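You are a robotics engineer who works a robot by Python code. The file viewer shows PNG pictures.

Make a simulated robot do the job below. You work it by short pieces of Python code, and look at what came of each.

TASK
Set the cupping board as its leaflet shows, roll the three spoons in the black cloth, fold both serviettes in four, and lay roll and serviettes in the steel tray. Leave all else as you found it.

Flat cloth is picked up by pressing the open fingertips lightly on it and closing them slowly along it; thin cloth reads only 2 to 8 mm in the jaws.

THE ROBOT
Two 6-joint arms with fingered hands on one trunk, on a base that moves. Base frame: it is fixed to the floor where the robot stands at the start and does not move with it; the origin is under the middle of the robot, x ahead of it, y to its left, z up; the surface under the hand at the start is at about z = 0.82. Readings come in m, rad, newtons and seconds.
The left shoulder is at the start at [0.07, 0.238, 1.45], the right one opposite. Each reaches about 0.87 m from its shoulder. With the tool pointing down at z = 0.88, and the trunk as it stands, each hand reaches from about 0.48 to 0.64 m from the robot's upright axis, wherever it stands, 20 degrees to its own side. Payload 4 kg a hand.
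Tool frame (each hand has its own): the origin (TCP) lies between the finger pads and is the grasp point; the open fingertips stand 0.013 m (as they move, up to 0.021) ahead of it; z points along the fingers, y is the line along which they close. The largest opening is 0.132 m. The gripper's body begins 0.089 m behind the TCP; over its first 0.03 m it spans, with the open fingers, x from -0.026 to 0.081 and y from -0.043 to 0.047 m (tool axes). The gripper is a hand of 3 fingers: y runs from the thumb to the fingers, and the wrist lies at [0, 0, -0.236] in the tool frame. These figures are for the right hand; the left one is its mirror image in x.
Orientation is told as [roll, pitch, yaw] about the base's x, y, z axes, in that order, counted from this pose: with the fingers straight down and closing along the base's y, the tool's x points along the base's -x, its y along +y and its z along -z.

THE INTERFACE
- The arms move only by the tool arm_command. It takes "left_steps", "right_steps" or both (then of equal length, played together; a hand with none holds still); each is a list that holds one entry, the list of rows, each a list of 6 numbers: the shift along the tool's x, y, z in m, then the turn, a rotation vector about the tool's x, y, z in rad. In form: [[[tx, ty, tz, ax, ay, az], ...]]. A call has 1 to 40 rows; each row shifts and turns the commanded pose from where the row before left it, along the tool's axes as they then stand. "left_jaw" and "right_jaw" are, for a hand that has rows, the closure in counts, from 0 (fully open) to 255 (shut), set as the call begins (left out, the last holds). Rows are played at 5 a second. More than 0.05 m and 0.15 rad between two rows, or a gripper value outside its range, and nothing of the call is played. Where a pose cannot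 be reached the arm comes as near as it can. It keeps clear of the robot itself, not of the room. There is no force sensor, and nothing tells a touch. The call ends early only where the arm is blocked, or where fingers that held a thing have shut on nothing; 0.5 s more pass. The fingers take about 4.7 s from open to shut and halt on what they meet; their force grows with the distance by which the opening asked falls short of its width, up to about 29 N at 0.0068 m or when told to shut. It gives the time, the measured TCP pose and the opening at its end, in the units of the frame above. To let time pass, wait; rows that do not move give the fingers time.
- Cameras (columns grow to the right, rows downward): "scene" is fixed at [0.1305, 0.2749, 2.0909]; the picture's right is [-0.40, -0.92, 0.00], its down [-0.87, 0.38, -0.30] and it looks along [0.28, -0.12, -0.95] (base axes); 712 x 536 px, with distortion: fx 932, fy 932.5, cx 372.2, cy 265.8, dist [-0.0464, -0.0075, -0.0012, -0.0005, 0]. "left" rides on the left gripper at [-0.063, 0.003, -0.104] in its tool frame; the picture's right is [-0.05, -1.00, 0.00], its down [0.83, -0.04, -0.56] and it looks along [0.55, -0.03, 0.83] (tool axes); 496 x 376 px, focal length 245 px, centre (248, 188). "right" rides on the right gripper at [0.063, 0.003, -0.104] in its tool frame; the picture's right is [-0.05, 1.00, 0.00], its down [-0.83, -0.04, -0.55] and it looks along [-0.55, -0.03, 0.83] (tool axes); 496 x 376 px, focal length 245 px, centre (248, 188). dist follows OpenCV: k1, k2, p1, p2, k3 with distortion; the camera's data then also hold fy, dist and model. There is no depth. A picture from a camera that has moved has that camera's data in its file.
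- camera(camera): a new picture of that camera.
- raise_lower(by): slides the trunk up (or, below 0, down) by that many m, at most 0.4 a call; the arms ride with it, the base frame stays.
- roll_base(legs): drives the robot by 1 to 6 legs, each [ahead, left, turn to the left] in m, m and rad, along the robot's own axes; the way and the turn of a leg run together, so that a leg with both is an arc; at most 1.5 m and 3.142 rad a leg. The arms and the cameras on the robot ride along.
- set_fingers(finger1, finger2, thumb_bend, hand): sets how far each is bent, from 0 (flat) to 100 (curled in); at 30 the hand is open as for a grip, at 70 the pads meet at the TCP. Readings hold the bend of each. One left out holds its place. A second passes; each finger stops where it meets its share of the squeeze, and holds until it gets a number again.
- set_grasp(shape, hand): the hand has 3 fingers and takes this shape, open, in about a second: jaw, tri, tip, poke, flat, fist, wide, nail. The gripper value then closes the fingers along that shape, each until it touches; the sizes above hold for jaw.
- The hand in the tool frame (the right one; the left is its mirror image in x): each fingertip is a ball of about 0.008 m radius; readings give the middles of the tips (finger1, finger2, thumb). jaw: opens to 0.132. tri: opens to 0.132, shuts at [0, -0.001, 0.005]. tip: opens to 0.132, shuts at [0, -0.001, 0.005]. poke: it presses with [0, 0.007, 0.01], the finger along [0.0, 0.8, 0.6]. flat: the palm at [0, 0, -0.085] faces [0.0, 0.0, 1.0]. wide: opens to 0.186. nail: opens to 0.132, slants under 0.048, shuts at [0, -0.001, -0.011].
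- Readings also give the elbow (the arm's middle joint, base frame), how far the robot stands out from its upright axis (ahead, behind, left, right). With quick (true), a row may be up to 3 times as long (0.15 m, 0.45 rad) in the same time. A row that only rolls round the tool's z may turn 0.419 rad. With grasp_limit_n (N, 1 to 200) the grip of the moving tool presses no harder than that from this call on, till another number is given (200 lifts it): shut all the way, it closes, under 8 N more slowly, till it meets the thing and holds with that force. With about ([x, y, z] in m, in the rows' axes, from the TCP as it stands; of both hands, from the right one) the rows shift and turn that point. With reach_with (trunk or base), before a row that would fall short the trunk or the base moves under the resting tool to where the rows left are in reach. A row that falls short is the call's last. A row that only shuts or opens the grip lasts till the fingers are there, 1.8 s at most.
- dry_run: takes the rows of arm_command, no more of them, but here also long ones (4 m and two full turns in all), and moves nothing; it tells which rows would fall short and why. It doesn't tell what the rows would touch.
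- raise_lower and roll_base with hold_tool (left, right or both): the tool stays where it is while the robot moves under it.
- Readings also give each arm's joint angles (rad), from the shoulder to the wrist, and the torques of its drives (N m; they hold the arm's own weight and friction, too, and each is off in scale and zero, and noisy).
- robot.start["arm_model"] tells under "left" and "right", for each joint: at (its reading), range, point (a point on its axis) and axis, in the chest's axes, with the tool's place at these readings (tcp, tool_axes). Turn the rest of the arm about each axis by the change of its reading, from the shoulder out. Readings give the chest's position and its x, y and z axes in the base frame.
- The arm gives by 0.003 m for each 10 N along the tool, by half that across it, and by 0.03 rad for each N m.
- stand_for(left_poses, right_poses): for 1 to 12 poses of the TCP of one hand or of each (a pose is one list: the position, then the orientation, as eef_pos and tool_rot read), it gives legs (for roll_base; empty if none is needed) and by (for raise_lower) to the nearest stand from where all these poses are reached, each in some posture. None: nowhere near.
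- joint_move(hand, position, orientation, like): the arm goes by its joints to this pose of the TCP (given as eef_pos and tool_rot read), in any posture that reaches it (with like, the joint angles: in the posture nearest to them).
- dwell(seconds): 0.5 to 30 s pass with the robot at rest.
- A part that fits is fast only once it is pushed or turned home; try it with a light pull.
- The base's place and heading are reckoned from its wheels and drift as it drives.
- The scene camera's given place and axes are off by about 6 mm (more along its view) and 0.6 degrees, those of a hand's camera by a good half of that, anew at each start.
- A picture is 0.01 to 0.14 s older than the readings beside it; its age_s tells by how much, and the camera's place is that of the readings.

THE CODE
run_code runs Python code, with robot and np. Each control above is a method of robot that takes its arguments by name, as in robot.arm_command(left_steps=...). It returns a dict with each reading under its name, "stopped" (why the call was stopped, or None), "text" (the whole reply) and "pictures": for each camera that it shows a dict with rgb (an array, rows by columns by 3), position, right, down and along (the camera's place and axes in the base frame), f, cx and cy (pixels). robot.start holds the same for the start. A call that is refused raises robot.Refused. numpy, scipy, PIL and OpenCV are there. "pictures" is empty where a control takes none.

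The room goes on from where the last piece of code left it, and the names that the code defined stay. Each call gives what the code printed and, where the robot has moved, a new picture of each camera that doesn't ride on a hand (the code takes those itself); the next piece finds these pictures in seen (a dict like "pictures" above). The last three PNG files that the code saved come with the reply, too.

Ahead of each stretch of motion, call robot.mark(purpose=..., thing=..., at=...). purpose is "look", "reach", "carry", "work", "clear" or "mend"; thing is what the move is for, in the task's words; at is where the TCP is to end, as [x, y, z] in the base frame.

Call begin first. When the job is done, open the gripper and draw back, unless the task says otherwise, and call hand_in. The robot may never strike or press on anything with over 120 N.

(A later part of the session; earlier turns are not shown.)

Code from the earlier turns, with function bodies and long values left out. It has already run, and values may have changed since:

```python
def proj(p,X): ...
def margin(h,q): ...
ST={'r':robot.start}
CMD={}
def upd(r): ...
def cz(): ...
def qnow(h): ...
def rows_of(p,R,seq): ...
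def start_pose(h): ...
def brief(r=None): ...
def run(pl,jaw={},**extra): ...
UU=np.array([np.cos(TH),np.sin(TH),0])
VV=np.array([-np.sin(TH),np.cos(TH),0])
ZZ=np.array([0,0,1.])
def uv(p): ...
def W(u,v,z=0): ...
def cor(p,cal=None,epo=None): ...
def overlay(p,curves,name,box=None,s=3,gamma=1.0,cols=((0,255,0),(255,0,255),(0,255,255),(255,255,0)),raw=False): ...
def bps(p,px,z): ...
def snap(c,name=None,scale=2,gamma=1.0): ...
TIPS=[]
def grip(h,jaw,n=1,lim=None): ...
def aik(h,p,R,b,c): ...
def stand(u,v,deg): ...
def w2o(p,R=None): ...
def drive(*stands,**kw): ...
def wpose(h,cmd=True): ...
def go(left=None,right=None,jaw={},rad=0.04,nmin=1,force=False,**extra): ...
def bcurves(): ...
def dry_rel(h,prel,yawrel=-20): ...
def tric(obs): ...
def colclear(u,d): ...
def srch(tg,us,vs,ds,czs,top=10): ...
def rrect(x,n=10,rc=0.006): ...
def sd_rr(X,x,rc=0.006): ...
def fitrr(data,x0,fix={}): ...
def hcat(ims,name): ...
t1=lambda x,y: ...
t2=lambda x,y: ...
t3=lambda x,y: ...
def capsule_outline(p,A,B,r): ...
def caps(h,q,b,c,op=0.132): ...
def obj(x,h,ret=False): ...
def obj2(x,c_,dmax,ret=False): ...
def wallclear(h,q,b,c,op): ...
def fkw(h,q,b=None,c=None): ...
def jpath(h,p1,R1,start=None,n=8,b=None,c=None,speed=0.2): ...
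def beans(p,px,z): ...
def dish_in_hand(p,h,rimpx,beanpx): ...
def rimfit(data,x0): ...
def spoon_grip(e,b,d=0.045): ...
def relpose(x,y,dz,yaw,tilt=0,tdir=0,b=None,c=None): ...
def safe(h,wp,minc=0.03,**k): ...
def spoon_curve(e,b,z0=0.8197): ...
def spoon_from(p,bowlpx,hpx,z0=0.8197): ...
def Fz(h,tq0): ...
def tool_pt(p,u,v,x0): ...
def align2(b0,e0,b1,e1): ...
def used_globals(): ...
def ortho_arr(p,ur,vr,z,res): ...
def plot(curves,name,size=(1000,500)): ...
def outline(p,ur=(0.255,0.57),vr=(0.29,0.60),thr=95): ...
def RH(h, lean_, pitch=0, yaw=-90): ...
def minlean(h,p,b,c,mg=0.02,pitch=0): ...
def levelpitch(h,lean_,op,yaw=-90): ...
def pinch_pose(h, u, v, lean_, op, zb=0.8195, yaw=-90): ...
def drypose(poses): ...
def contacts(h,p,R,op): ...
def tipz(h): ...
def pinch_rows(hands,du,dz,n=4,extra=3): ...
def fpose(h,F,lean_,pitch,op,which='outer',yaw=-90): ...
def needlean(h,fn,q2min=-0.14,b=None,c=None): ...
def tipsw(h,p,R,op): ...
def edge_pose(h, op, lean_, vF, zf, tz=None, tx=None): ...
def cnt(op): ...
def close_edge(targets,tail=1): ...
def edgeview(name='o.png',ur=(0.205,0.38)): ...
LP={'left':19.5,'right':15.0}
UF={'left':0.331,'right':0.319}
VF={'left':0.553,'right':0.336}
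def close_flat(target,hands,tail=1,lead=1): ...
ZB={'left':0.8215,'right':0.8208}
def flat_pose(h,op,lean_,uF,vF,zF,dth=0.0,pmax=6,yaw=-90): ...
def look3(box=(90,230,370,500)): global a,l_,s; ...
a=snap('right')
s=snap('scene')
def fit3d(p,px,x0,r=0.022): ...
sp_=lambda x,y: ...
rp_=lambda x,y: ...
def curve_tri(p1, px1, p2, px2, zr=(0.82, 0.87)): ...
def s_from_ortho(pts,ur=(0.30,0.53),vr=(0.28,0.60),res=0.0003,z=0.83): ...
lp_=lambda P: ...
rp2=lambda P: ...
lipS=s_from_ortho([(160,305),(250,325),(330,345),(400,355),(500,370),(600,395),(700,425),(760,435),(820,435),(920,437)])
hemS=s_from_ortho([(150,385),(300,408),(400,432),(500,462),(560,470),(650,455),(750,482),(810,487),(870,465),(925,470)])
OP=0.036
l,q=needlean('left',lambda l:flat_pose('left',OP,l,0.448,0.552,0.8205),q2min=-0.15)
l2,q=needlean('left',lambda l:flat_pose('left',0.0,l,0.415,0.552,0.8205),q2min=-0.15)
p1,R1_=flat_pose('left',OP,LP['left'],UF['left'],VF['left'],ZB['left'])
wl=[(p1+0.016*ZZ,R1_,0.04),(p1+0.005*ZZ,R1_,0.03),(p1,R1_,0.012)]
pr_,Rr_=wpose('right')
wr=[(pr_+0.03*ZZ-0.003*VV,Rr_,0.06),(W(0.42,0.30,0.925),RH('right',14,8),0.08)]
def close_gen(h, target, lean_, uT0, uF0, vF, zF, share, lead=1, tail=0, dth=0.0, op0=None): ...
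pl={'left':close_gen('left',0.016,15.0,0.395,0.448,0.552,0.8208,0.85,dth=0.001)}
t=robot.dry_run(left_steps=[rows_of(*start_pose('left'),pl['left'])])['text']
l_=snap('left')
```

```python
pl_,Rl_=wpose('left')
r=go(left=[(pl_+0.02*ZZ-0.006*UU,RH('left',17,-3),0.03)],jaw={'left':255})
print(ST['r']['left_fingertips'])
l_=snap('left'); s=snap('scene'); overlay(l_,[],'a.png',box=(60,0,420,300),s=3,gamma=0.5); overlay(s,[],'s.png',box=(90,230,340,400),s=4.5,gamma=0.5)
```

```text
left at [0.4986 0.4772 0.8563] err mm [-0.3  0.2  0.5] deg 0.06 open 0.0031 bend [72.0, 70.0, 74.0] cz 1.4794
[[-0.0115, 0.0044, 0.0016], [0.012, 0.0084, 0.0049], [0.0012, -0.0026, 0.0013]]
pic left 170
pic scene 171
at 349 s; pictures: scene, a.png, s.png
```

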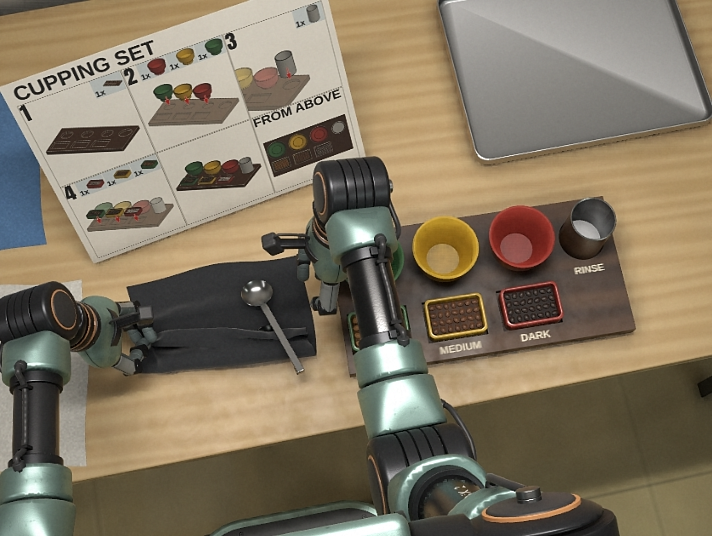

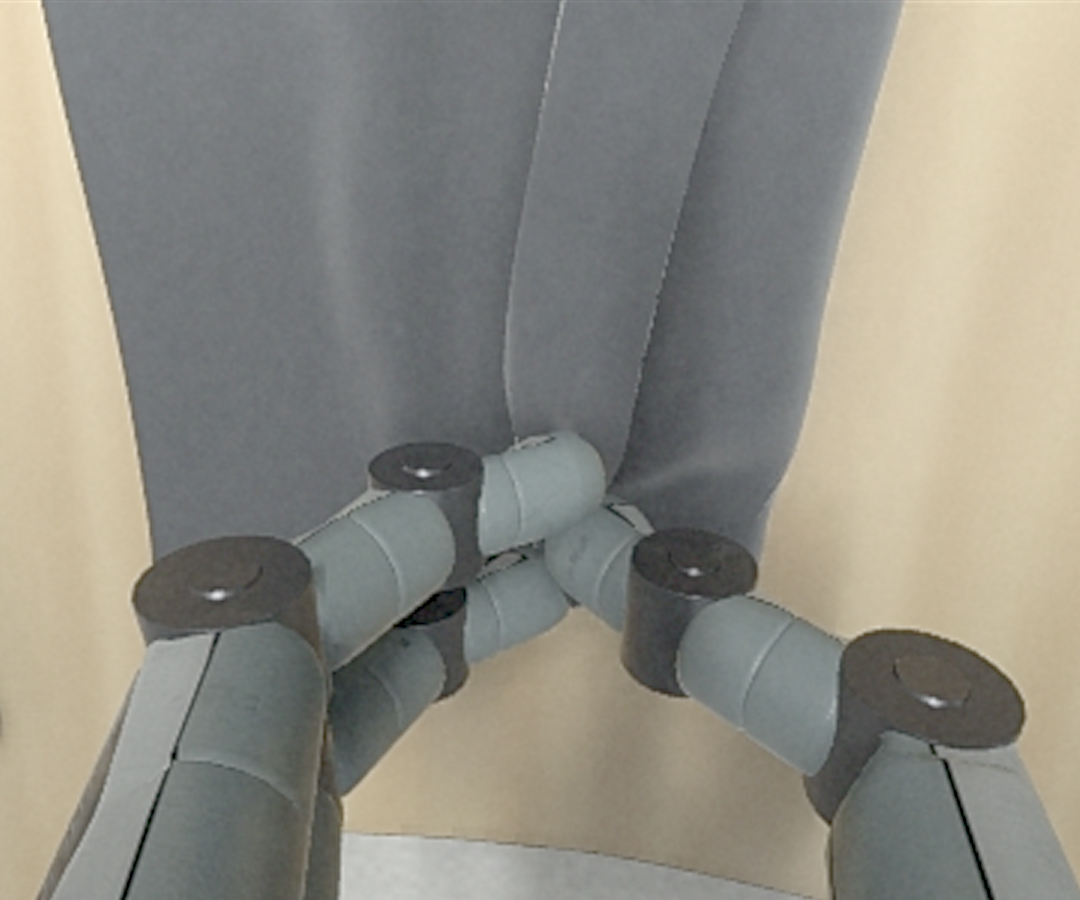

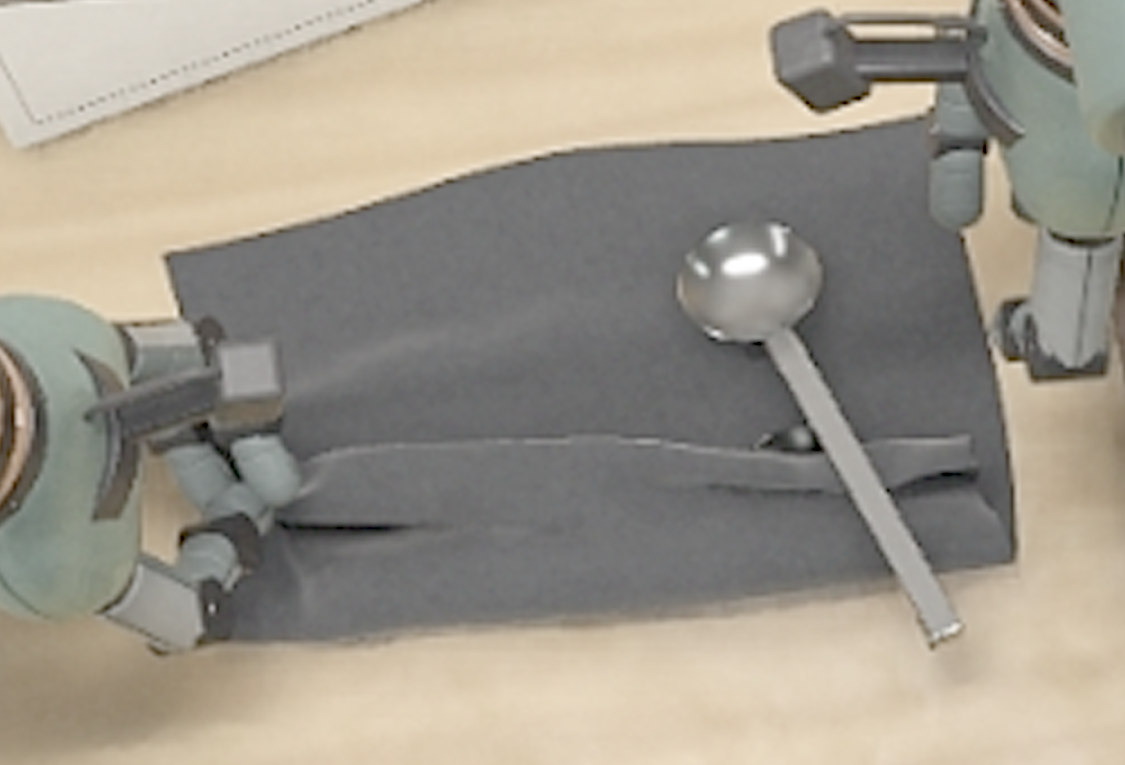

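```python
S_=lambda P:np.array(P)/4.5+[90,230]; L_=lambda P:np.array(P)/3+[60,0]
print('lip',curve_tri(l_,L_([(556,5),(535,150),(515,280),(505,360),(510,410),(518,440)]),s,S_([(296,492),(305,465),(340,450),(400,443),(500,440),(600,436),(700,445)])))
print('hem',curve_tri(l_,L_([(742,5),(700,150),(660,300),(635,420),(622,470),(610,488)]),s,S_([(270,521),(300,520),(350,523),(400,526),(470,526),(560,530)])))
print(tipz('left'))
overlay(l_,[],'a.png',box=(205,125,305,225),s=9,gamma=0.45); overlay(s,[],'s.png',box=(115,305,195,385),s=11,gamma=0.45)
```

```text
lip [[0.417  0.4576 0.8345 0.1   ]
 [0.4191 0.48   0.8405 0.1   ]
 [0.4218 0.4999 0.8405 0.    ]
 [0.4235 0.5131 0.8375 0.1   ]
 [0.4228 0.5222 0.8335 0.1   ]
 [0.4221 0.5291 0.8225 0.    ]]
hem [[0.3877 0.4577 0.8375 0.1   ]
 [0.3922 0.4784 0.838  0.1   ]
 [0.3969 0.5018 0.839  0.    ]
 [0.4001 0.5216 0.847  0.    ]
 [0.4017 0.5301 0.848  0.    ]
 [0.4034 0.5341 0.8435 0.    ]]
[[0.4116, 0.5304, 0.8504], [0.4162, 0.5519, 0.8405], [0.4048, 0.5427, 0.8466]]
at 349 s; pictures: a.png, s.png
```

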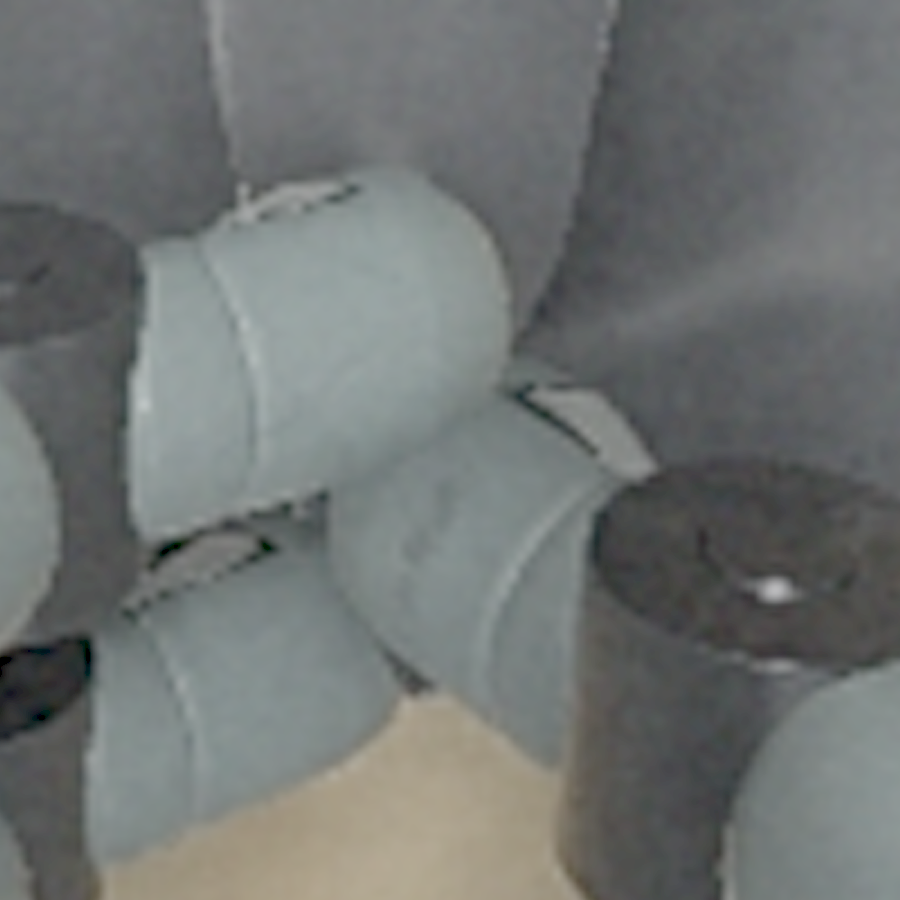

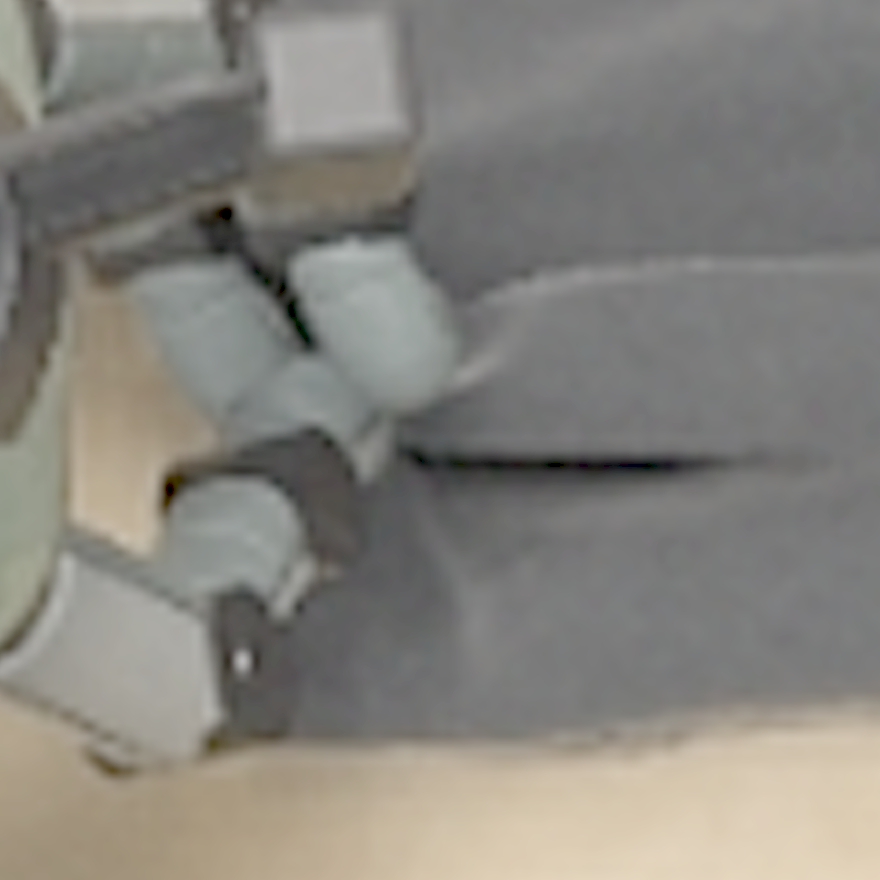

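```python
ax=(X_end-X_neck); ax/=np.linalg.norm(ax)           # along the handle, away from the bowl
nside=np.cross(ax,ZZ); nside/=np.linalg.norm(nside)
if nside@VV>0: nside=-nside                            # thumb->fingers, toward -v
zt=np.cross(-ax,nside); zt*=-np.sign(zt[2]); RP=np.c_[np.cross(nside,zt),nside,zt]; print(RP.T@np.c_[UU,VV,ZZ],np.linalg.det(RP))
Gs=X_neck+ax*(0.039-0.0215); print(uv(Gs),Gs[2])
# on the table: handle top 0.8268 <-> TCP 0.8167
PPK=Gs+zt*0.0101
res=[]
for hd in (0,10,20,-10):
  for ub in (-0.12,-0.09,-0.06,-0.03):
    for vb in np.arange(0.44,0.66,0.02):
      for c in (1.48,):
        b=np.array(stand(ub,vb,hd))
        q=aik('right',PPK,RP,b,c)
        if q is None or q[1]<-0.145 or np.delete(margin('right',q),1).min()<0.05: continue
        lr,_=needlean('right',lambda l:(W(0.418,0.46,0.82),RH('right',l,0)),q2min=-0.145,b=b,c=c)
        if lr is None or lr>14: continue
        best=None
        for pi in (0,-20,20):
            for l in np.arange(20,70,2.):
                q=aik('left',W(0.378,0.555,0.865),RH('left',l,pi),b,c)
                if q is not None and q[1]>=-0.145 and np.delete(margin('left',q),1).min()>0.05:
                    if best is None or l<best[0]: best=(l,pi)
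                    break
        if best: res.append((best[0]+lr,hd,ub,round(vb,2),lr,best))
for k in sorted(res)[:12]: print(k)
```

```text
[[ 0.9244  0.2936 -0.2435]
 [ 0.3027 -0.9531  0.    ]
 [-0.2321 -0.0737 -0.9699]] 1.0000000000000004
[0.4185 0.3711] 0.8405240555883599
(np.float64(56.5), 10, -0.09, np.float64(0.48), np.float64(12.5), (np.float64(44.0), 0))
(np.float64(58.0), 0, -0.06, np.float64(0.58), np.float64(10.0), (np.float64(48.0), 20))
(np.float64(58.0), 10, -0.09, np.float64(0.5), np.float64(8.0), (np.float64(50.0), -20))
(np.float64(58.0), 20, -0.06, np.float64(0.44), np.float64(6.0), (np.float64(52.0), -20))
(np.float64(59.0), 10, -0.09, np.float64(0.52), np.float64(3.0), (np.float64(56.0), -20))
(np.float64(60.5), 10, -0.06, np.float64(0.5), np.float64(10.5), (np.float64(50.0), 0))
(np.float64(61.5), 0, -0.03, np.float64(0.58), np.float64(11.5), (np.float64(50.0), 20))
(np.float64(61.5), 10, -0.03, np.float64(0.5), np.float64(13.5), (np.float64(48.0), 20))
(np.float64(62.0), -10, -0.03, np.float64(0.66), np.float64(10.0), (np.float64(52.0), 20))
(np.float64(62.0), 10, -0.06, np.float64(0.52), np.float64(6.0), (np.float64(56.0), 0))
(np.float64(62.0), 20, -0.03, np.float64(0.44), np.float64(10.0), (np.float64(52.0), -20))
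(np.float64(63.0), 0, -0.03, np.float64(0.6), np.float64(7.0), (np.float64(56.0), 20))
at 349 s; pictures: none, as the robot has not moved
```

```python
robot.mark(purpose='mend',thing='black cloth',at=W(0.378,0.553,0.868).tolist())
wl=[(W(0.398,0.546,0.866),RH('left',28,-3),0.04),(W(0.380,0.552,0.868),RH('left',48,0),0.04)]
safe('left',wl,rad=0.005,op=0.02)
r=go(left=wl,rad=0.005)
print(ST['r']['left_fingertips'])
upd(robot.set_grasp(shape='nail',hand='right')); CMD.clear()
SM=stand(-0.085,0.488,10)
print([aik(h,*wpose(h),np.array(SM),cz()) for h in ('left','right')])
look3(box=(90,210,370,440))
```

```text
left rows 7 margin 0.07 leaflet (0.09, 'f1', [0.406, 0.542])
  left at [0.4736 0.4921 0.8683] err mm [0.3 0.5 0.3] deg 0.41 open 0.0013 bend [72.0, 70.0, 73.0] cz 1.4794
[[-0.0122, 0.0043, 0.0025], [0.012, 0.0084, 0.0049], [0.0012, -0.0026, 0.0013]]
[array([ 0.4878, -0.1354,  0.    ,  0.5323,  0.7635, -1.2405, -0.444 ]), array([ 0.2278,  0.2296,  0.    ,  1.3305,  0.486 , -1.6706,  0.1529])]
pic right 172
pic left 173
pic scene 174
at 352 s; pictures: scene, a.png, s.png
```

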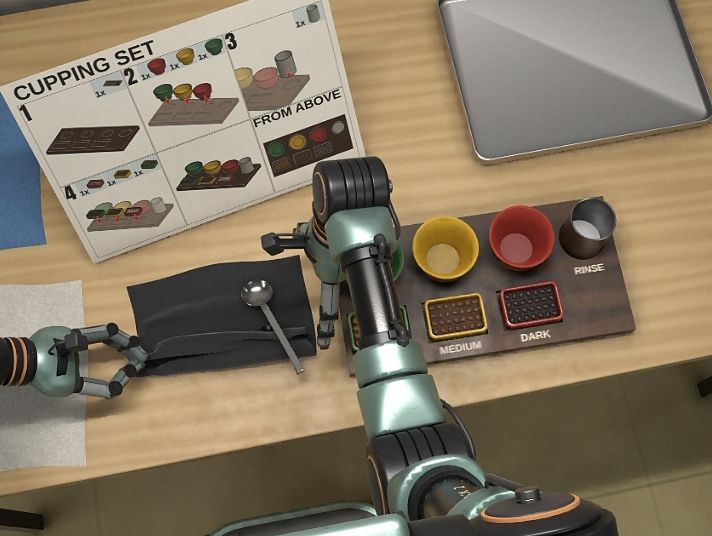

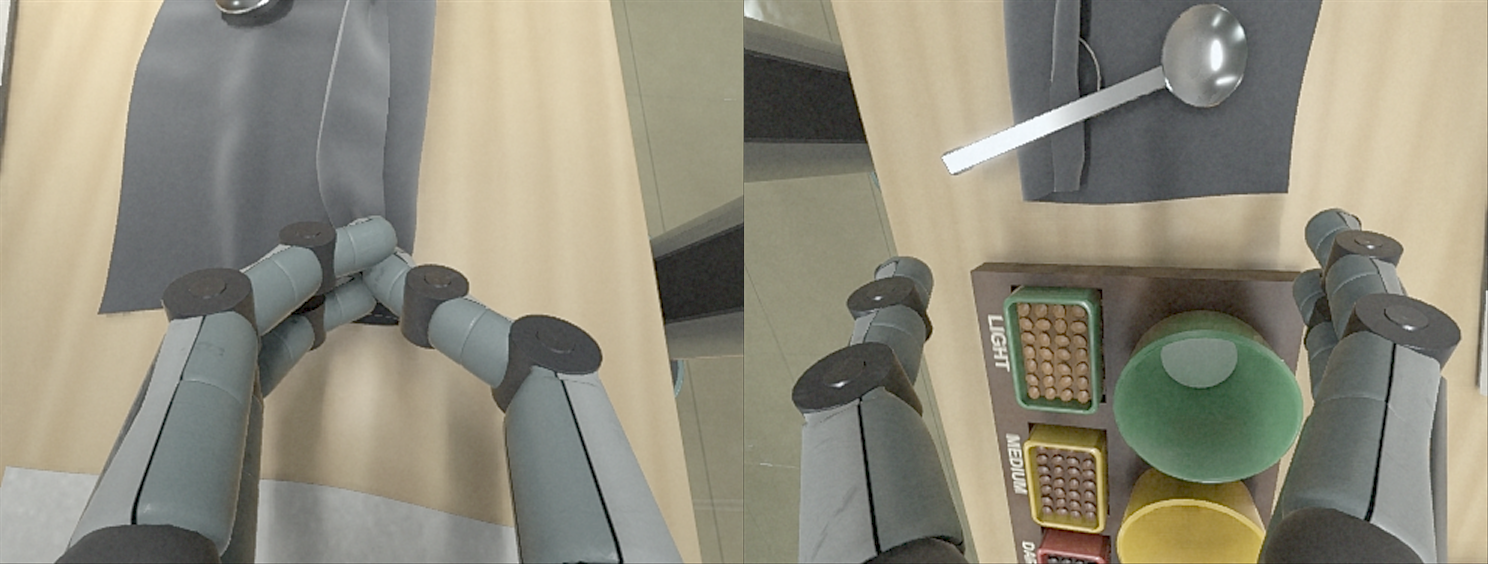

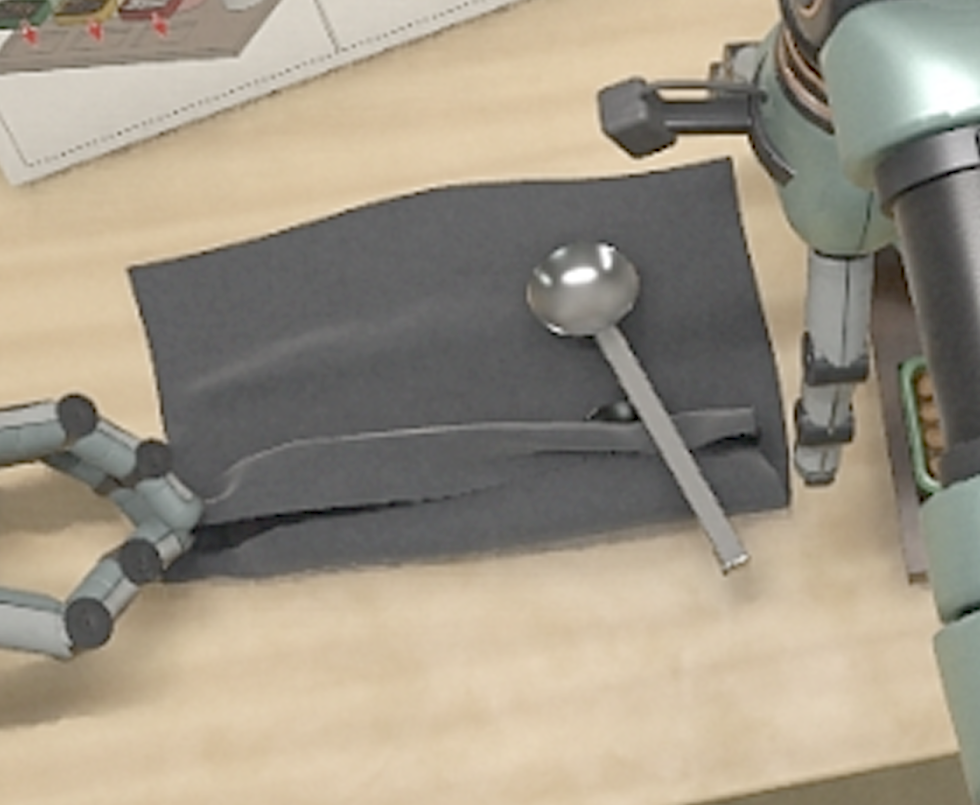

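```python
r=drive(SM,hold_tool='both')
for h in ('left','right'): print(h,uv(wpose(h)[0]),wpose(h)[0][2],qnow(h).round(2))
robot.mark(purpose='mend',thing='spoon',at=PPK.tolist())
wr=[(PPK-zt*0.075+0.008*ZZ,RP,0.1),(PPK-zt*0.045,RP,0.05)]
wl=[(W(0.366,0.551,0.862),RH('left',51,0),0.02)]
safe('right',wr,rad=0.02); safe('left',wl,op=0.02)
r=go(left=wl,right=wr,jaw={'right':cnt(0.020)},rad=0.02,nmin=19)
a=snap('right'); l_=snap('left'); s=snap('scene')
def spoon3d(bowl,neck,end):
    ax=end-neck; ax=ax/np.linalg.norm(ax); n=np.cross(ax,ZZ); n/=np.linalg.norm(n); t=np.linspace(0,2*np.pi,30)[:,None]
    return np.vstack([bowl+0.022*(np.cos(t)*ax+np.sin(t)*n)]+[np.linspace(neck+k*n,end+k*n,20) for k in (-0.0052,0.0052)])
overlay(a,[spoon3d(X_bowl,X_neck,X_end),bcurves()[0]],'a.png',s=2.2,gamma=0.55); overlay(l_,[],'l.png',s=2,gamma=0.55); brief()
```

```text
legs [[-0.044  0.064  0.175]] stopped None now [-0.0871  0.4872] deg 9.8 ep 20 t 353.9
left [0.3809 0.5494] 0.8675999999999999 [ 0.49 -0.14  0.    0.54  0.76 -1.24 -0.44]
right [0.4193 0.2974] 0.9245999999999999 [ 0.24  0.23  0.    1.33  0.49 -1.67  0.14]
right rows 15 margin 0.09 leaflet (0.105, 'cam', [0.427, 0.374])
left rows 5 margin 0.04 leaflet (0.102, 'f1', [0.378, 0.55])
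  left at [0.459  0.4947 0.8619] err mm [-0.3  1.7 -0.1] deg 0.29 open 0.0013 bend [72.0, 70.0, 73.0] cz 1.4794
  right at [0.49   0.3092 0.8747] err mm [-0.1  1.1  0.3] deg 0.13 open 0.0202 bend [70.0, 70.0, 53.0] cz 1.4794
pic right 175
pic left 176
pic scene 177
t 358.3 stopped None base [0.0019, 0.5042, 0.007] cz 1.4794 out [0.6, 0.27, 0.3, 0.3]
  left [0.459, 0.4947, 0.8619] [0.005, -0.894, -1.74] open 0.0013 bend [72.0, 70.0, 73.0] q [0.464, -0.113, 0.0, 0.525, 0.838, -1.255, -0.501]
  right [0.49, 0.3092, 0.8747] [0.002, -0.246, -3.0] open 0.0202 bend [70.0, 70.0, 53.0] q [0.476, -0.086, 0.0, 0.852, -0.099, -1.574, 1.496]
at 358 s; pictures: scene, a.png, l.png
```

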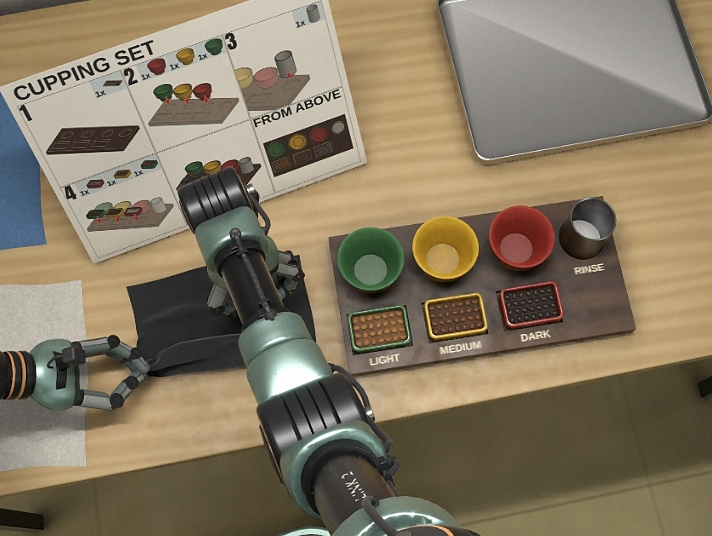

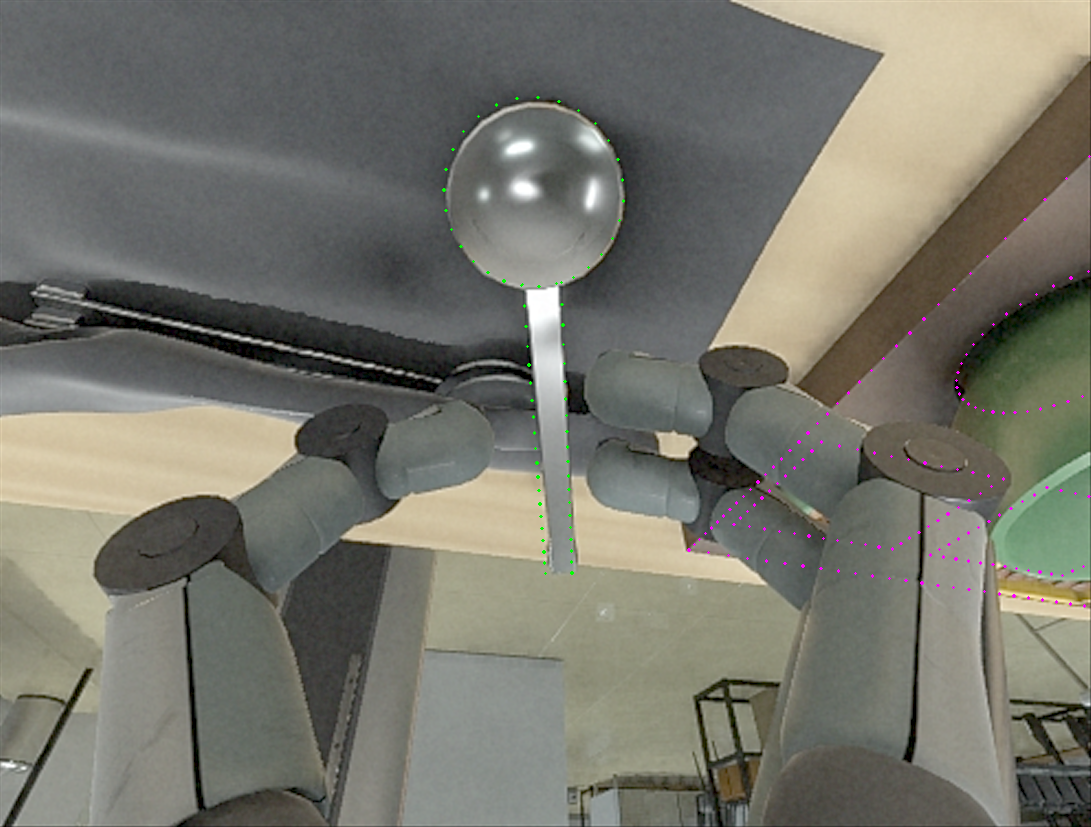

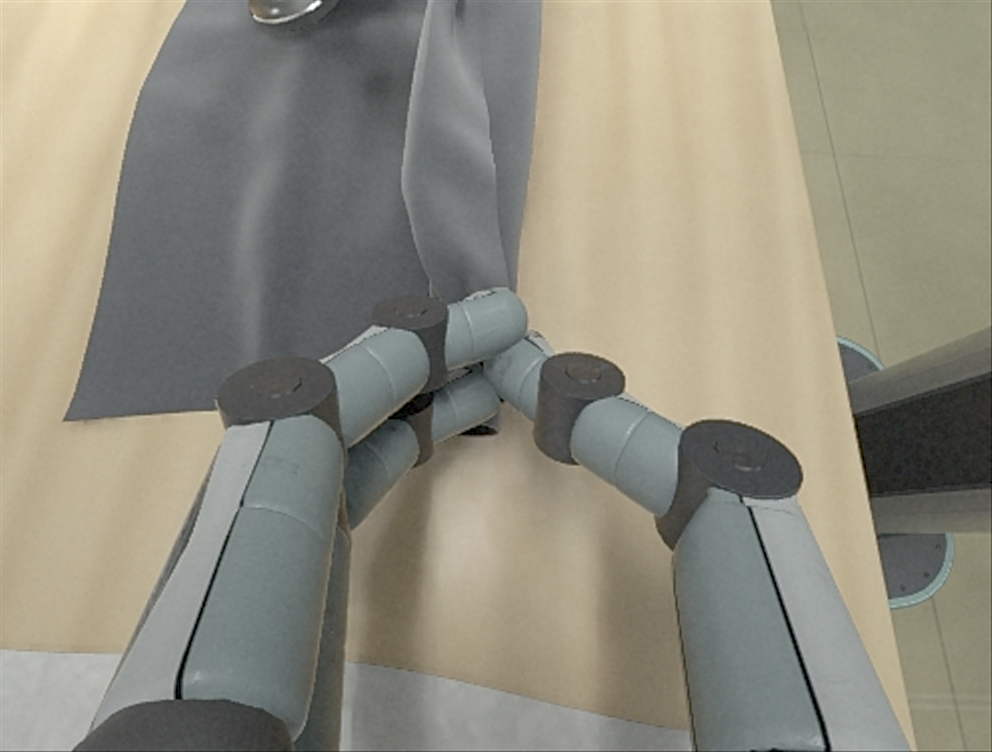

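```python
import inspect
print(brief())
print(PPK, RP, zt)
look3((250,150,600,450))
```

```text
t 358.3 stopped None base [0.0019, 0.5042, 0.007] cz 1.4794 out [0.6, 0.27, 0.3, 0.3]
  left [0.459, 0.4947, 0.8619] [0.005, -0.894, -1.74] open 0.0013 bend [72.0, 70.0, 73.0] q [0.464, -0.113, 0.0, 0.525, 0.838, -1.255, -0.501]
  right [0.49, 0.3092, 0.8747] [0.002, -0.246, -3.0] open 0.0202 bend [70.0, 70.0, 53.0] q [0.476, -0.086, 0.0, 0.852, -0.099, -1.574, 1.496]
None
[0.4868 0.2709 0.8307] [[ 0.9661  0.0881 -0.2426]
 [ 0.0854 -0.9961 -0.0214]
 [-0.2435 -0.     -0.9699]] [-0.2426 -0.0214 -0.9699]
pic right 178
pic left 179
pic scene 180
at 358 s; pictures: a.png, s.png
```

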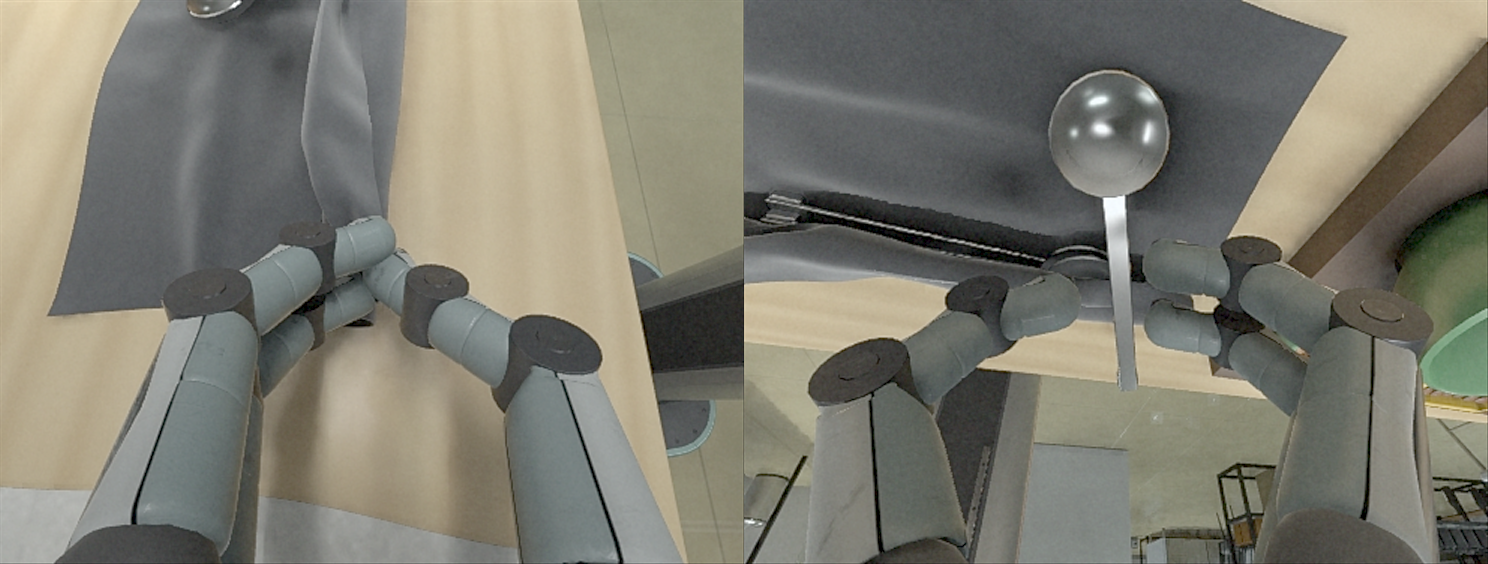

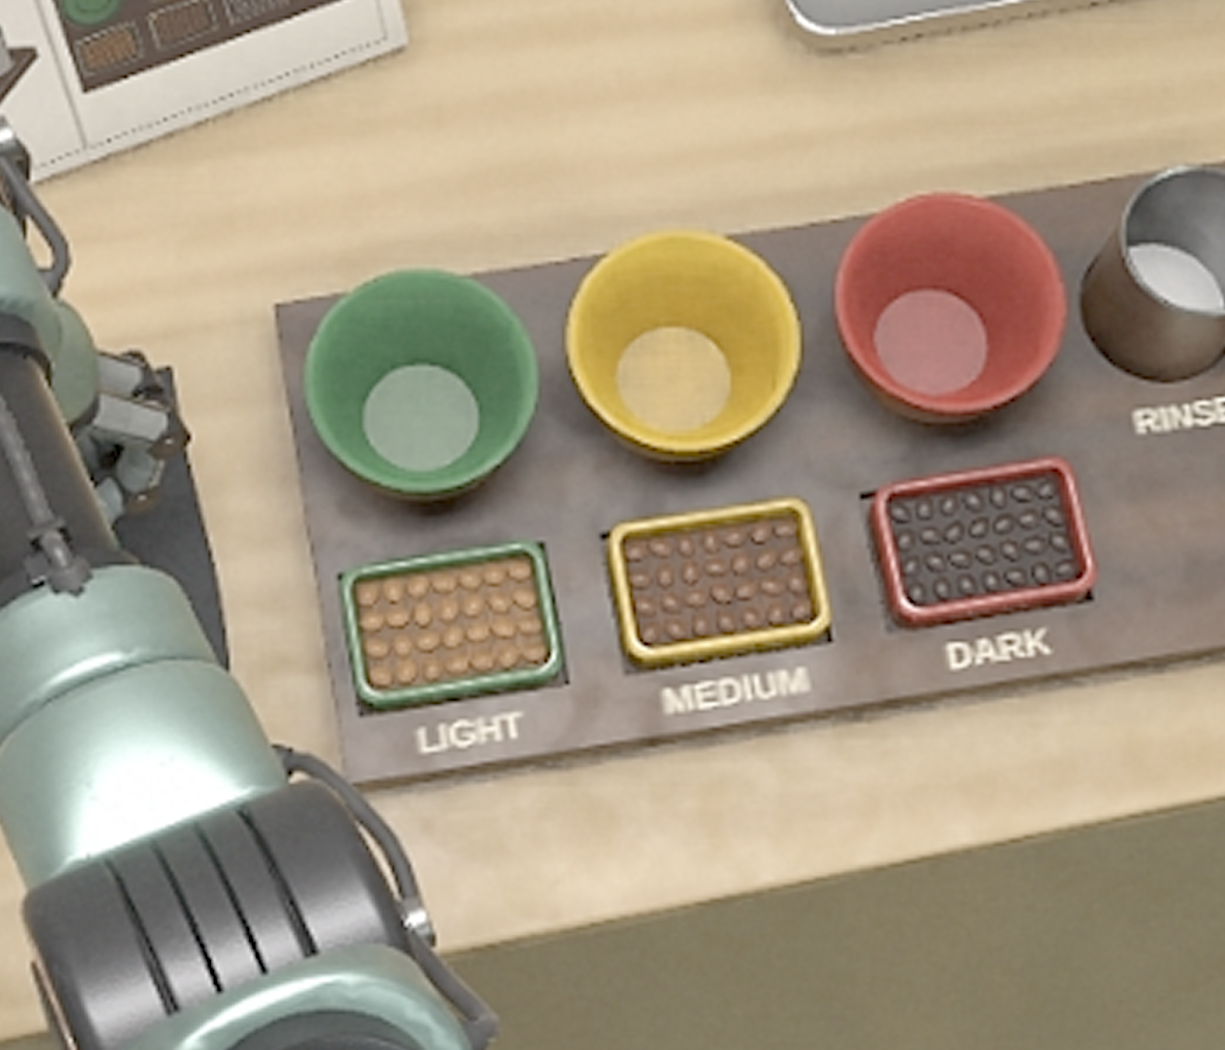

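```python
print(uv(PPK),PPK[2])
r=ST['r']; print({k:r[k] for k in r if 'right' in k and k not in ('pictures',)})
for h,shape,jaw,op,b,t in TIPS[-14:]: print(h,shape,jaw,op,b,t)
print([ (uv(x).round(4),x[2].round(4)) for x in (X_bowl,X_neck,X_end)])
```

```text
[0.4162 0.3703] 0.8307281664621481
{'right_eef_pos': [0.49, 0.3092, 0.8747], 'right_tool_rot': [0.002, -0.246, -3.0], 'right_opening': 0.0202, 'right_shape': 'nail', 'right_bend': [70.0, 70.0, 53.0], 'right_fingertips': [[0.0119, 0.0176, -0.0113], [-0.0124, 0.0178, -0.011], [0.0006, -0.0193, -0.0121]], 'right_joint angles': [0.476, -0.086, 0.0, 0.852, -0.099, -1.574, 1.496], 'right_joint torques': [12.86, -1.53, 0.04, 5.42, 0.0, -0.24, -0.04], 'right_elbow': [0.245, 0.296, 1.21], "right joints allow a turn about the tool's z of": [1.396, -4.363]}
right jaw 40 0.1091 [36.0, 36.0, 38.0] [[0.0121, 0.063, 0.0057], [-0.0116, 0.0633, 0.005], [0.0006, -0.0651, 0.0038]]
right jaw 255 0.0774 [47.0, 47.0, 46.0] [[0.012, 0.046, 0.0062], [-0.0119, 0.0451, 0.0044], [-0.0008, -0.0491, 0.0045]]
right jaw 40 0.1109 [36.0, 36.0, 37.0] [[0.0117, 0.063, 0.0049], [-0.0125, 0.0627, 0.005], [0.0008, -0.0658, 0.0049]]
right jaw 80 0.0873 [43.0, 43.0, 44.0] [[0.0116, 0.0525, 0.0053], [-0.0126, 0.0531, 0.0056], [0.0001, -0.0546, 0.0045]]
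right jaw 80 0.0944 [41.0, 41.0, 41.0] [[0.0116, 0.0552, 0.0054], [-0.0117, 0.0568, 0.0051], [-0.0001, -0.0546, 0.004]]
left jaw 255 0.073 [49.0, 49.0, 47.0] [[-0.0119, 0.043, 0.0054], [0.0124, 0.0427, 0.0053], [0.0002, -0.0502, 0.004]]
left jaw 255 0.0744 [48.0, 48.0, 47.0] [[-0.0118, 0.0438, 0.0052], [0.0116, 0.0435, 0.0059], [-0.0001, -0.0486, 0.0045]]
right jaw 255 0.0088 [70.0, 70.0, 67.0] [[0.0119, 0.0094, 0.0046], [-0.0124, 0.0088, 0.0039], [0.0002, -0.0128, 0.0039]]
right nail 255 0.009 [74.0, 74.0, 90.0] [[0.0121, 0.0098, -0.0126], [-0.0123, 0.0105, -0.0123], [0.0001, -0.0142, -0.0125]]
right nail 205 0.024 [68.0, 67.0, 51.0] [[0.0118, 0.0214, -0.0108], [-0.0116, 0.0208, -0.0106], [0.0001, -0.0221, -0.0119]]
right nail 255 0.0075 [74.0, 74.0, 89.0] [[0.0122, 0.0097, -0.012], [-0.0122, 0.01, -0.0118], [0.0, -0.0128, -0.0124]]
right nail 255 0.0079 [74.0, 73.0, 89.0] [[0.0122, 0.0106, -0.0123], [-0.0117, 0.0101, -0.0115], [-0.0001, -0.0132, -0.0134]]
right nail 210 0.0231 [69.0, 68.0, 52.0] [[0.0118, 0.0196, -0.0107], [-0.012, 0.0205, -0.0113], [0.0001, -0.0207, -0.012]]
right nail 255 0.0068 [73.0, 74.0, 57.0] [[0.0116, 0.0109, -0.0116], [-0.0118, 0.0098, -0.0107], [0.0002, -0.0126, -0.0118]]
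[(array([0.4546, 0.3834]), np.float64(0.8319)), (array([0.4347, 0.3762]), np.float64(0.8363)), (array([0.326 , 0.3417]), np.float64(0.8649))]
at 358 s; pictures: none, as the robot has not moved
```

```python
robot.mark(purpose='mend',thing='spoon',at=PPK.tolist())
go(right=[(PPK,RP,0.05)])
look3((90,230,370,500))
overlay(a,[spoon3d(X_bowl,X_neck,X_end)],'b.png',box=(130,20,380,300),s=4,gamma=0.6)
```

```text
right at [0.4795 0.307  0.8309] err mm [0.2 0.5 0.2] deg 0.13 open 0.0202 bend [70.0, 70.0, 53.0] cz 1.4795
pic right 181
pic left 182
pic scene 183
at 360 s; pictures: scene, a.png, s.png, b.png
```

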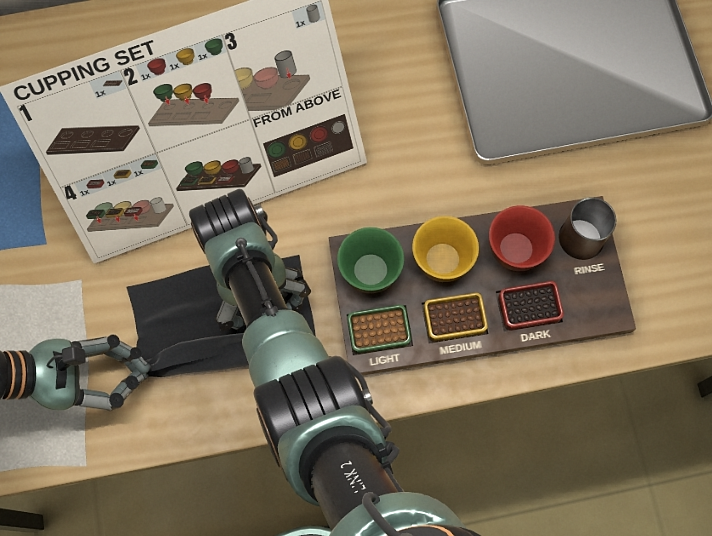

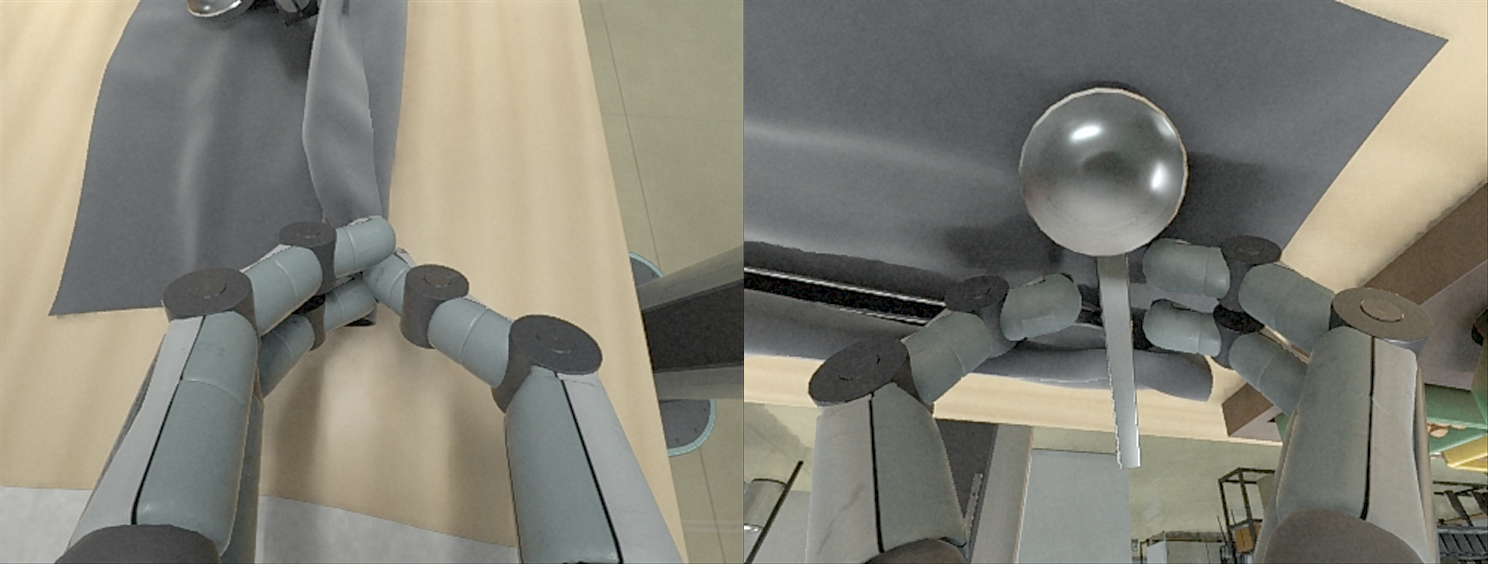

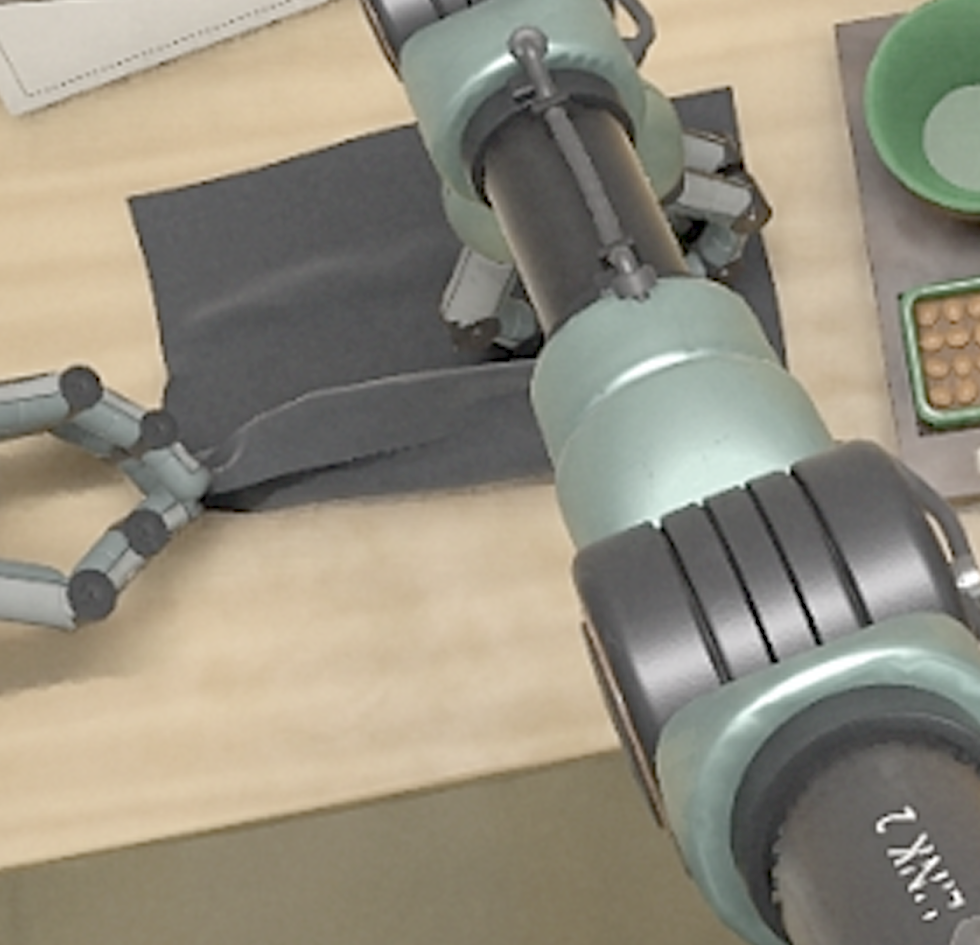

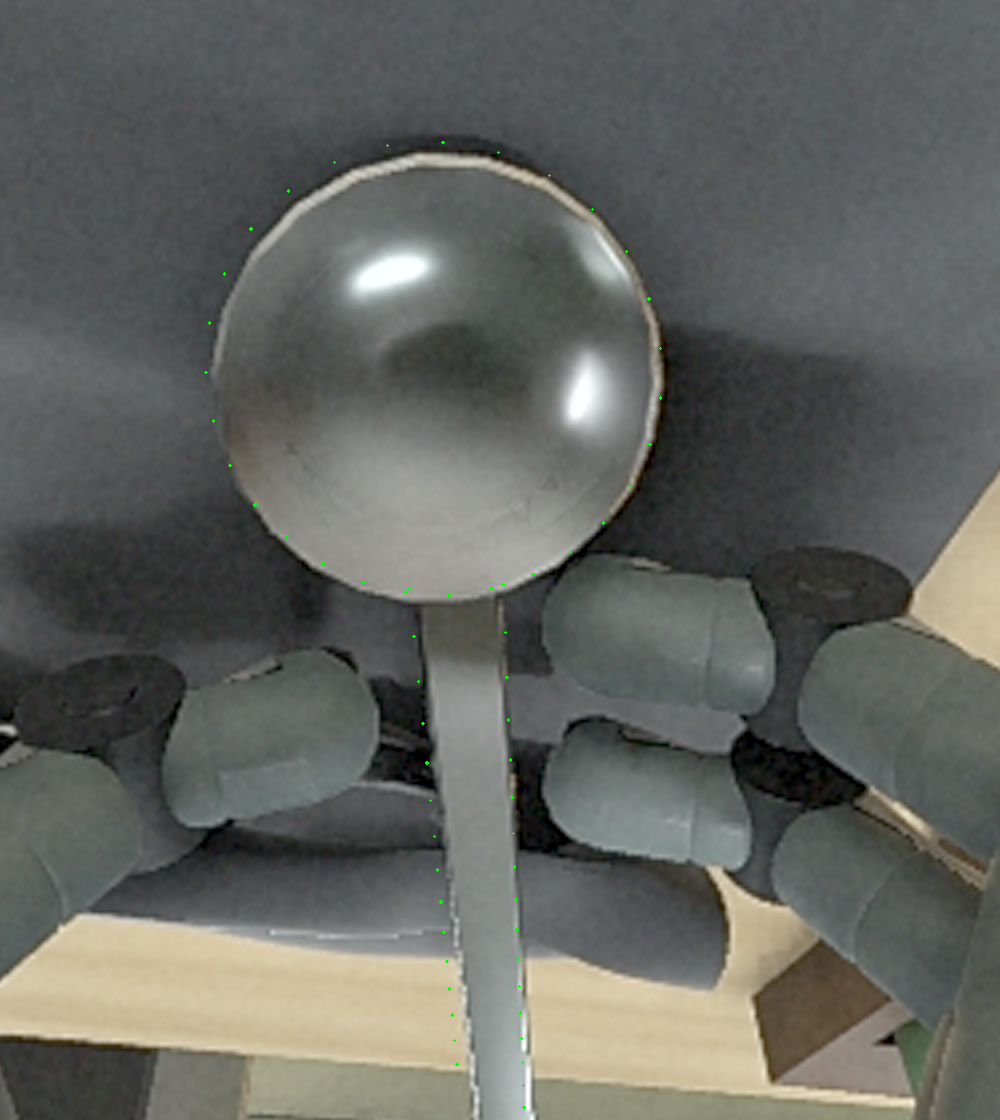

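```python
grip('right',255,1,lim=5)
look3((90,230,370,500))
overlay(a,[spoon3d(X_bowl,X_neck,X_end)],'b.png',box=(130,20,380,300),s=4,gamma=0.6)
```

```text
grip right t 361.1 open 0.0068 bend [74.0, 73.0, 89.0] tips [[0.0119, 0.0102, -0.011], [-0.0115, 0.0114, -0.0112], [-0.0002, -0.0136, -0.0123]] None
pic right 184
pic left 185
pic scene 186
at 363 s; pictures: scene, a.png, s.png, b.png
```

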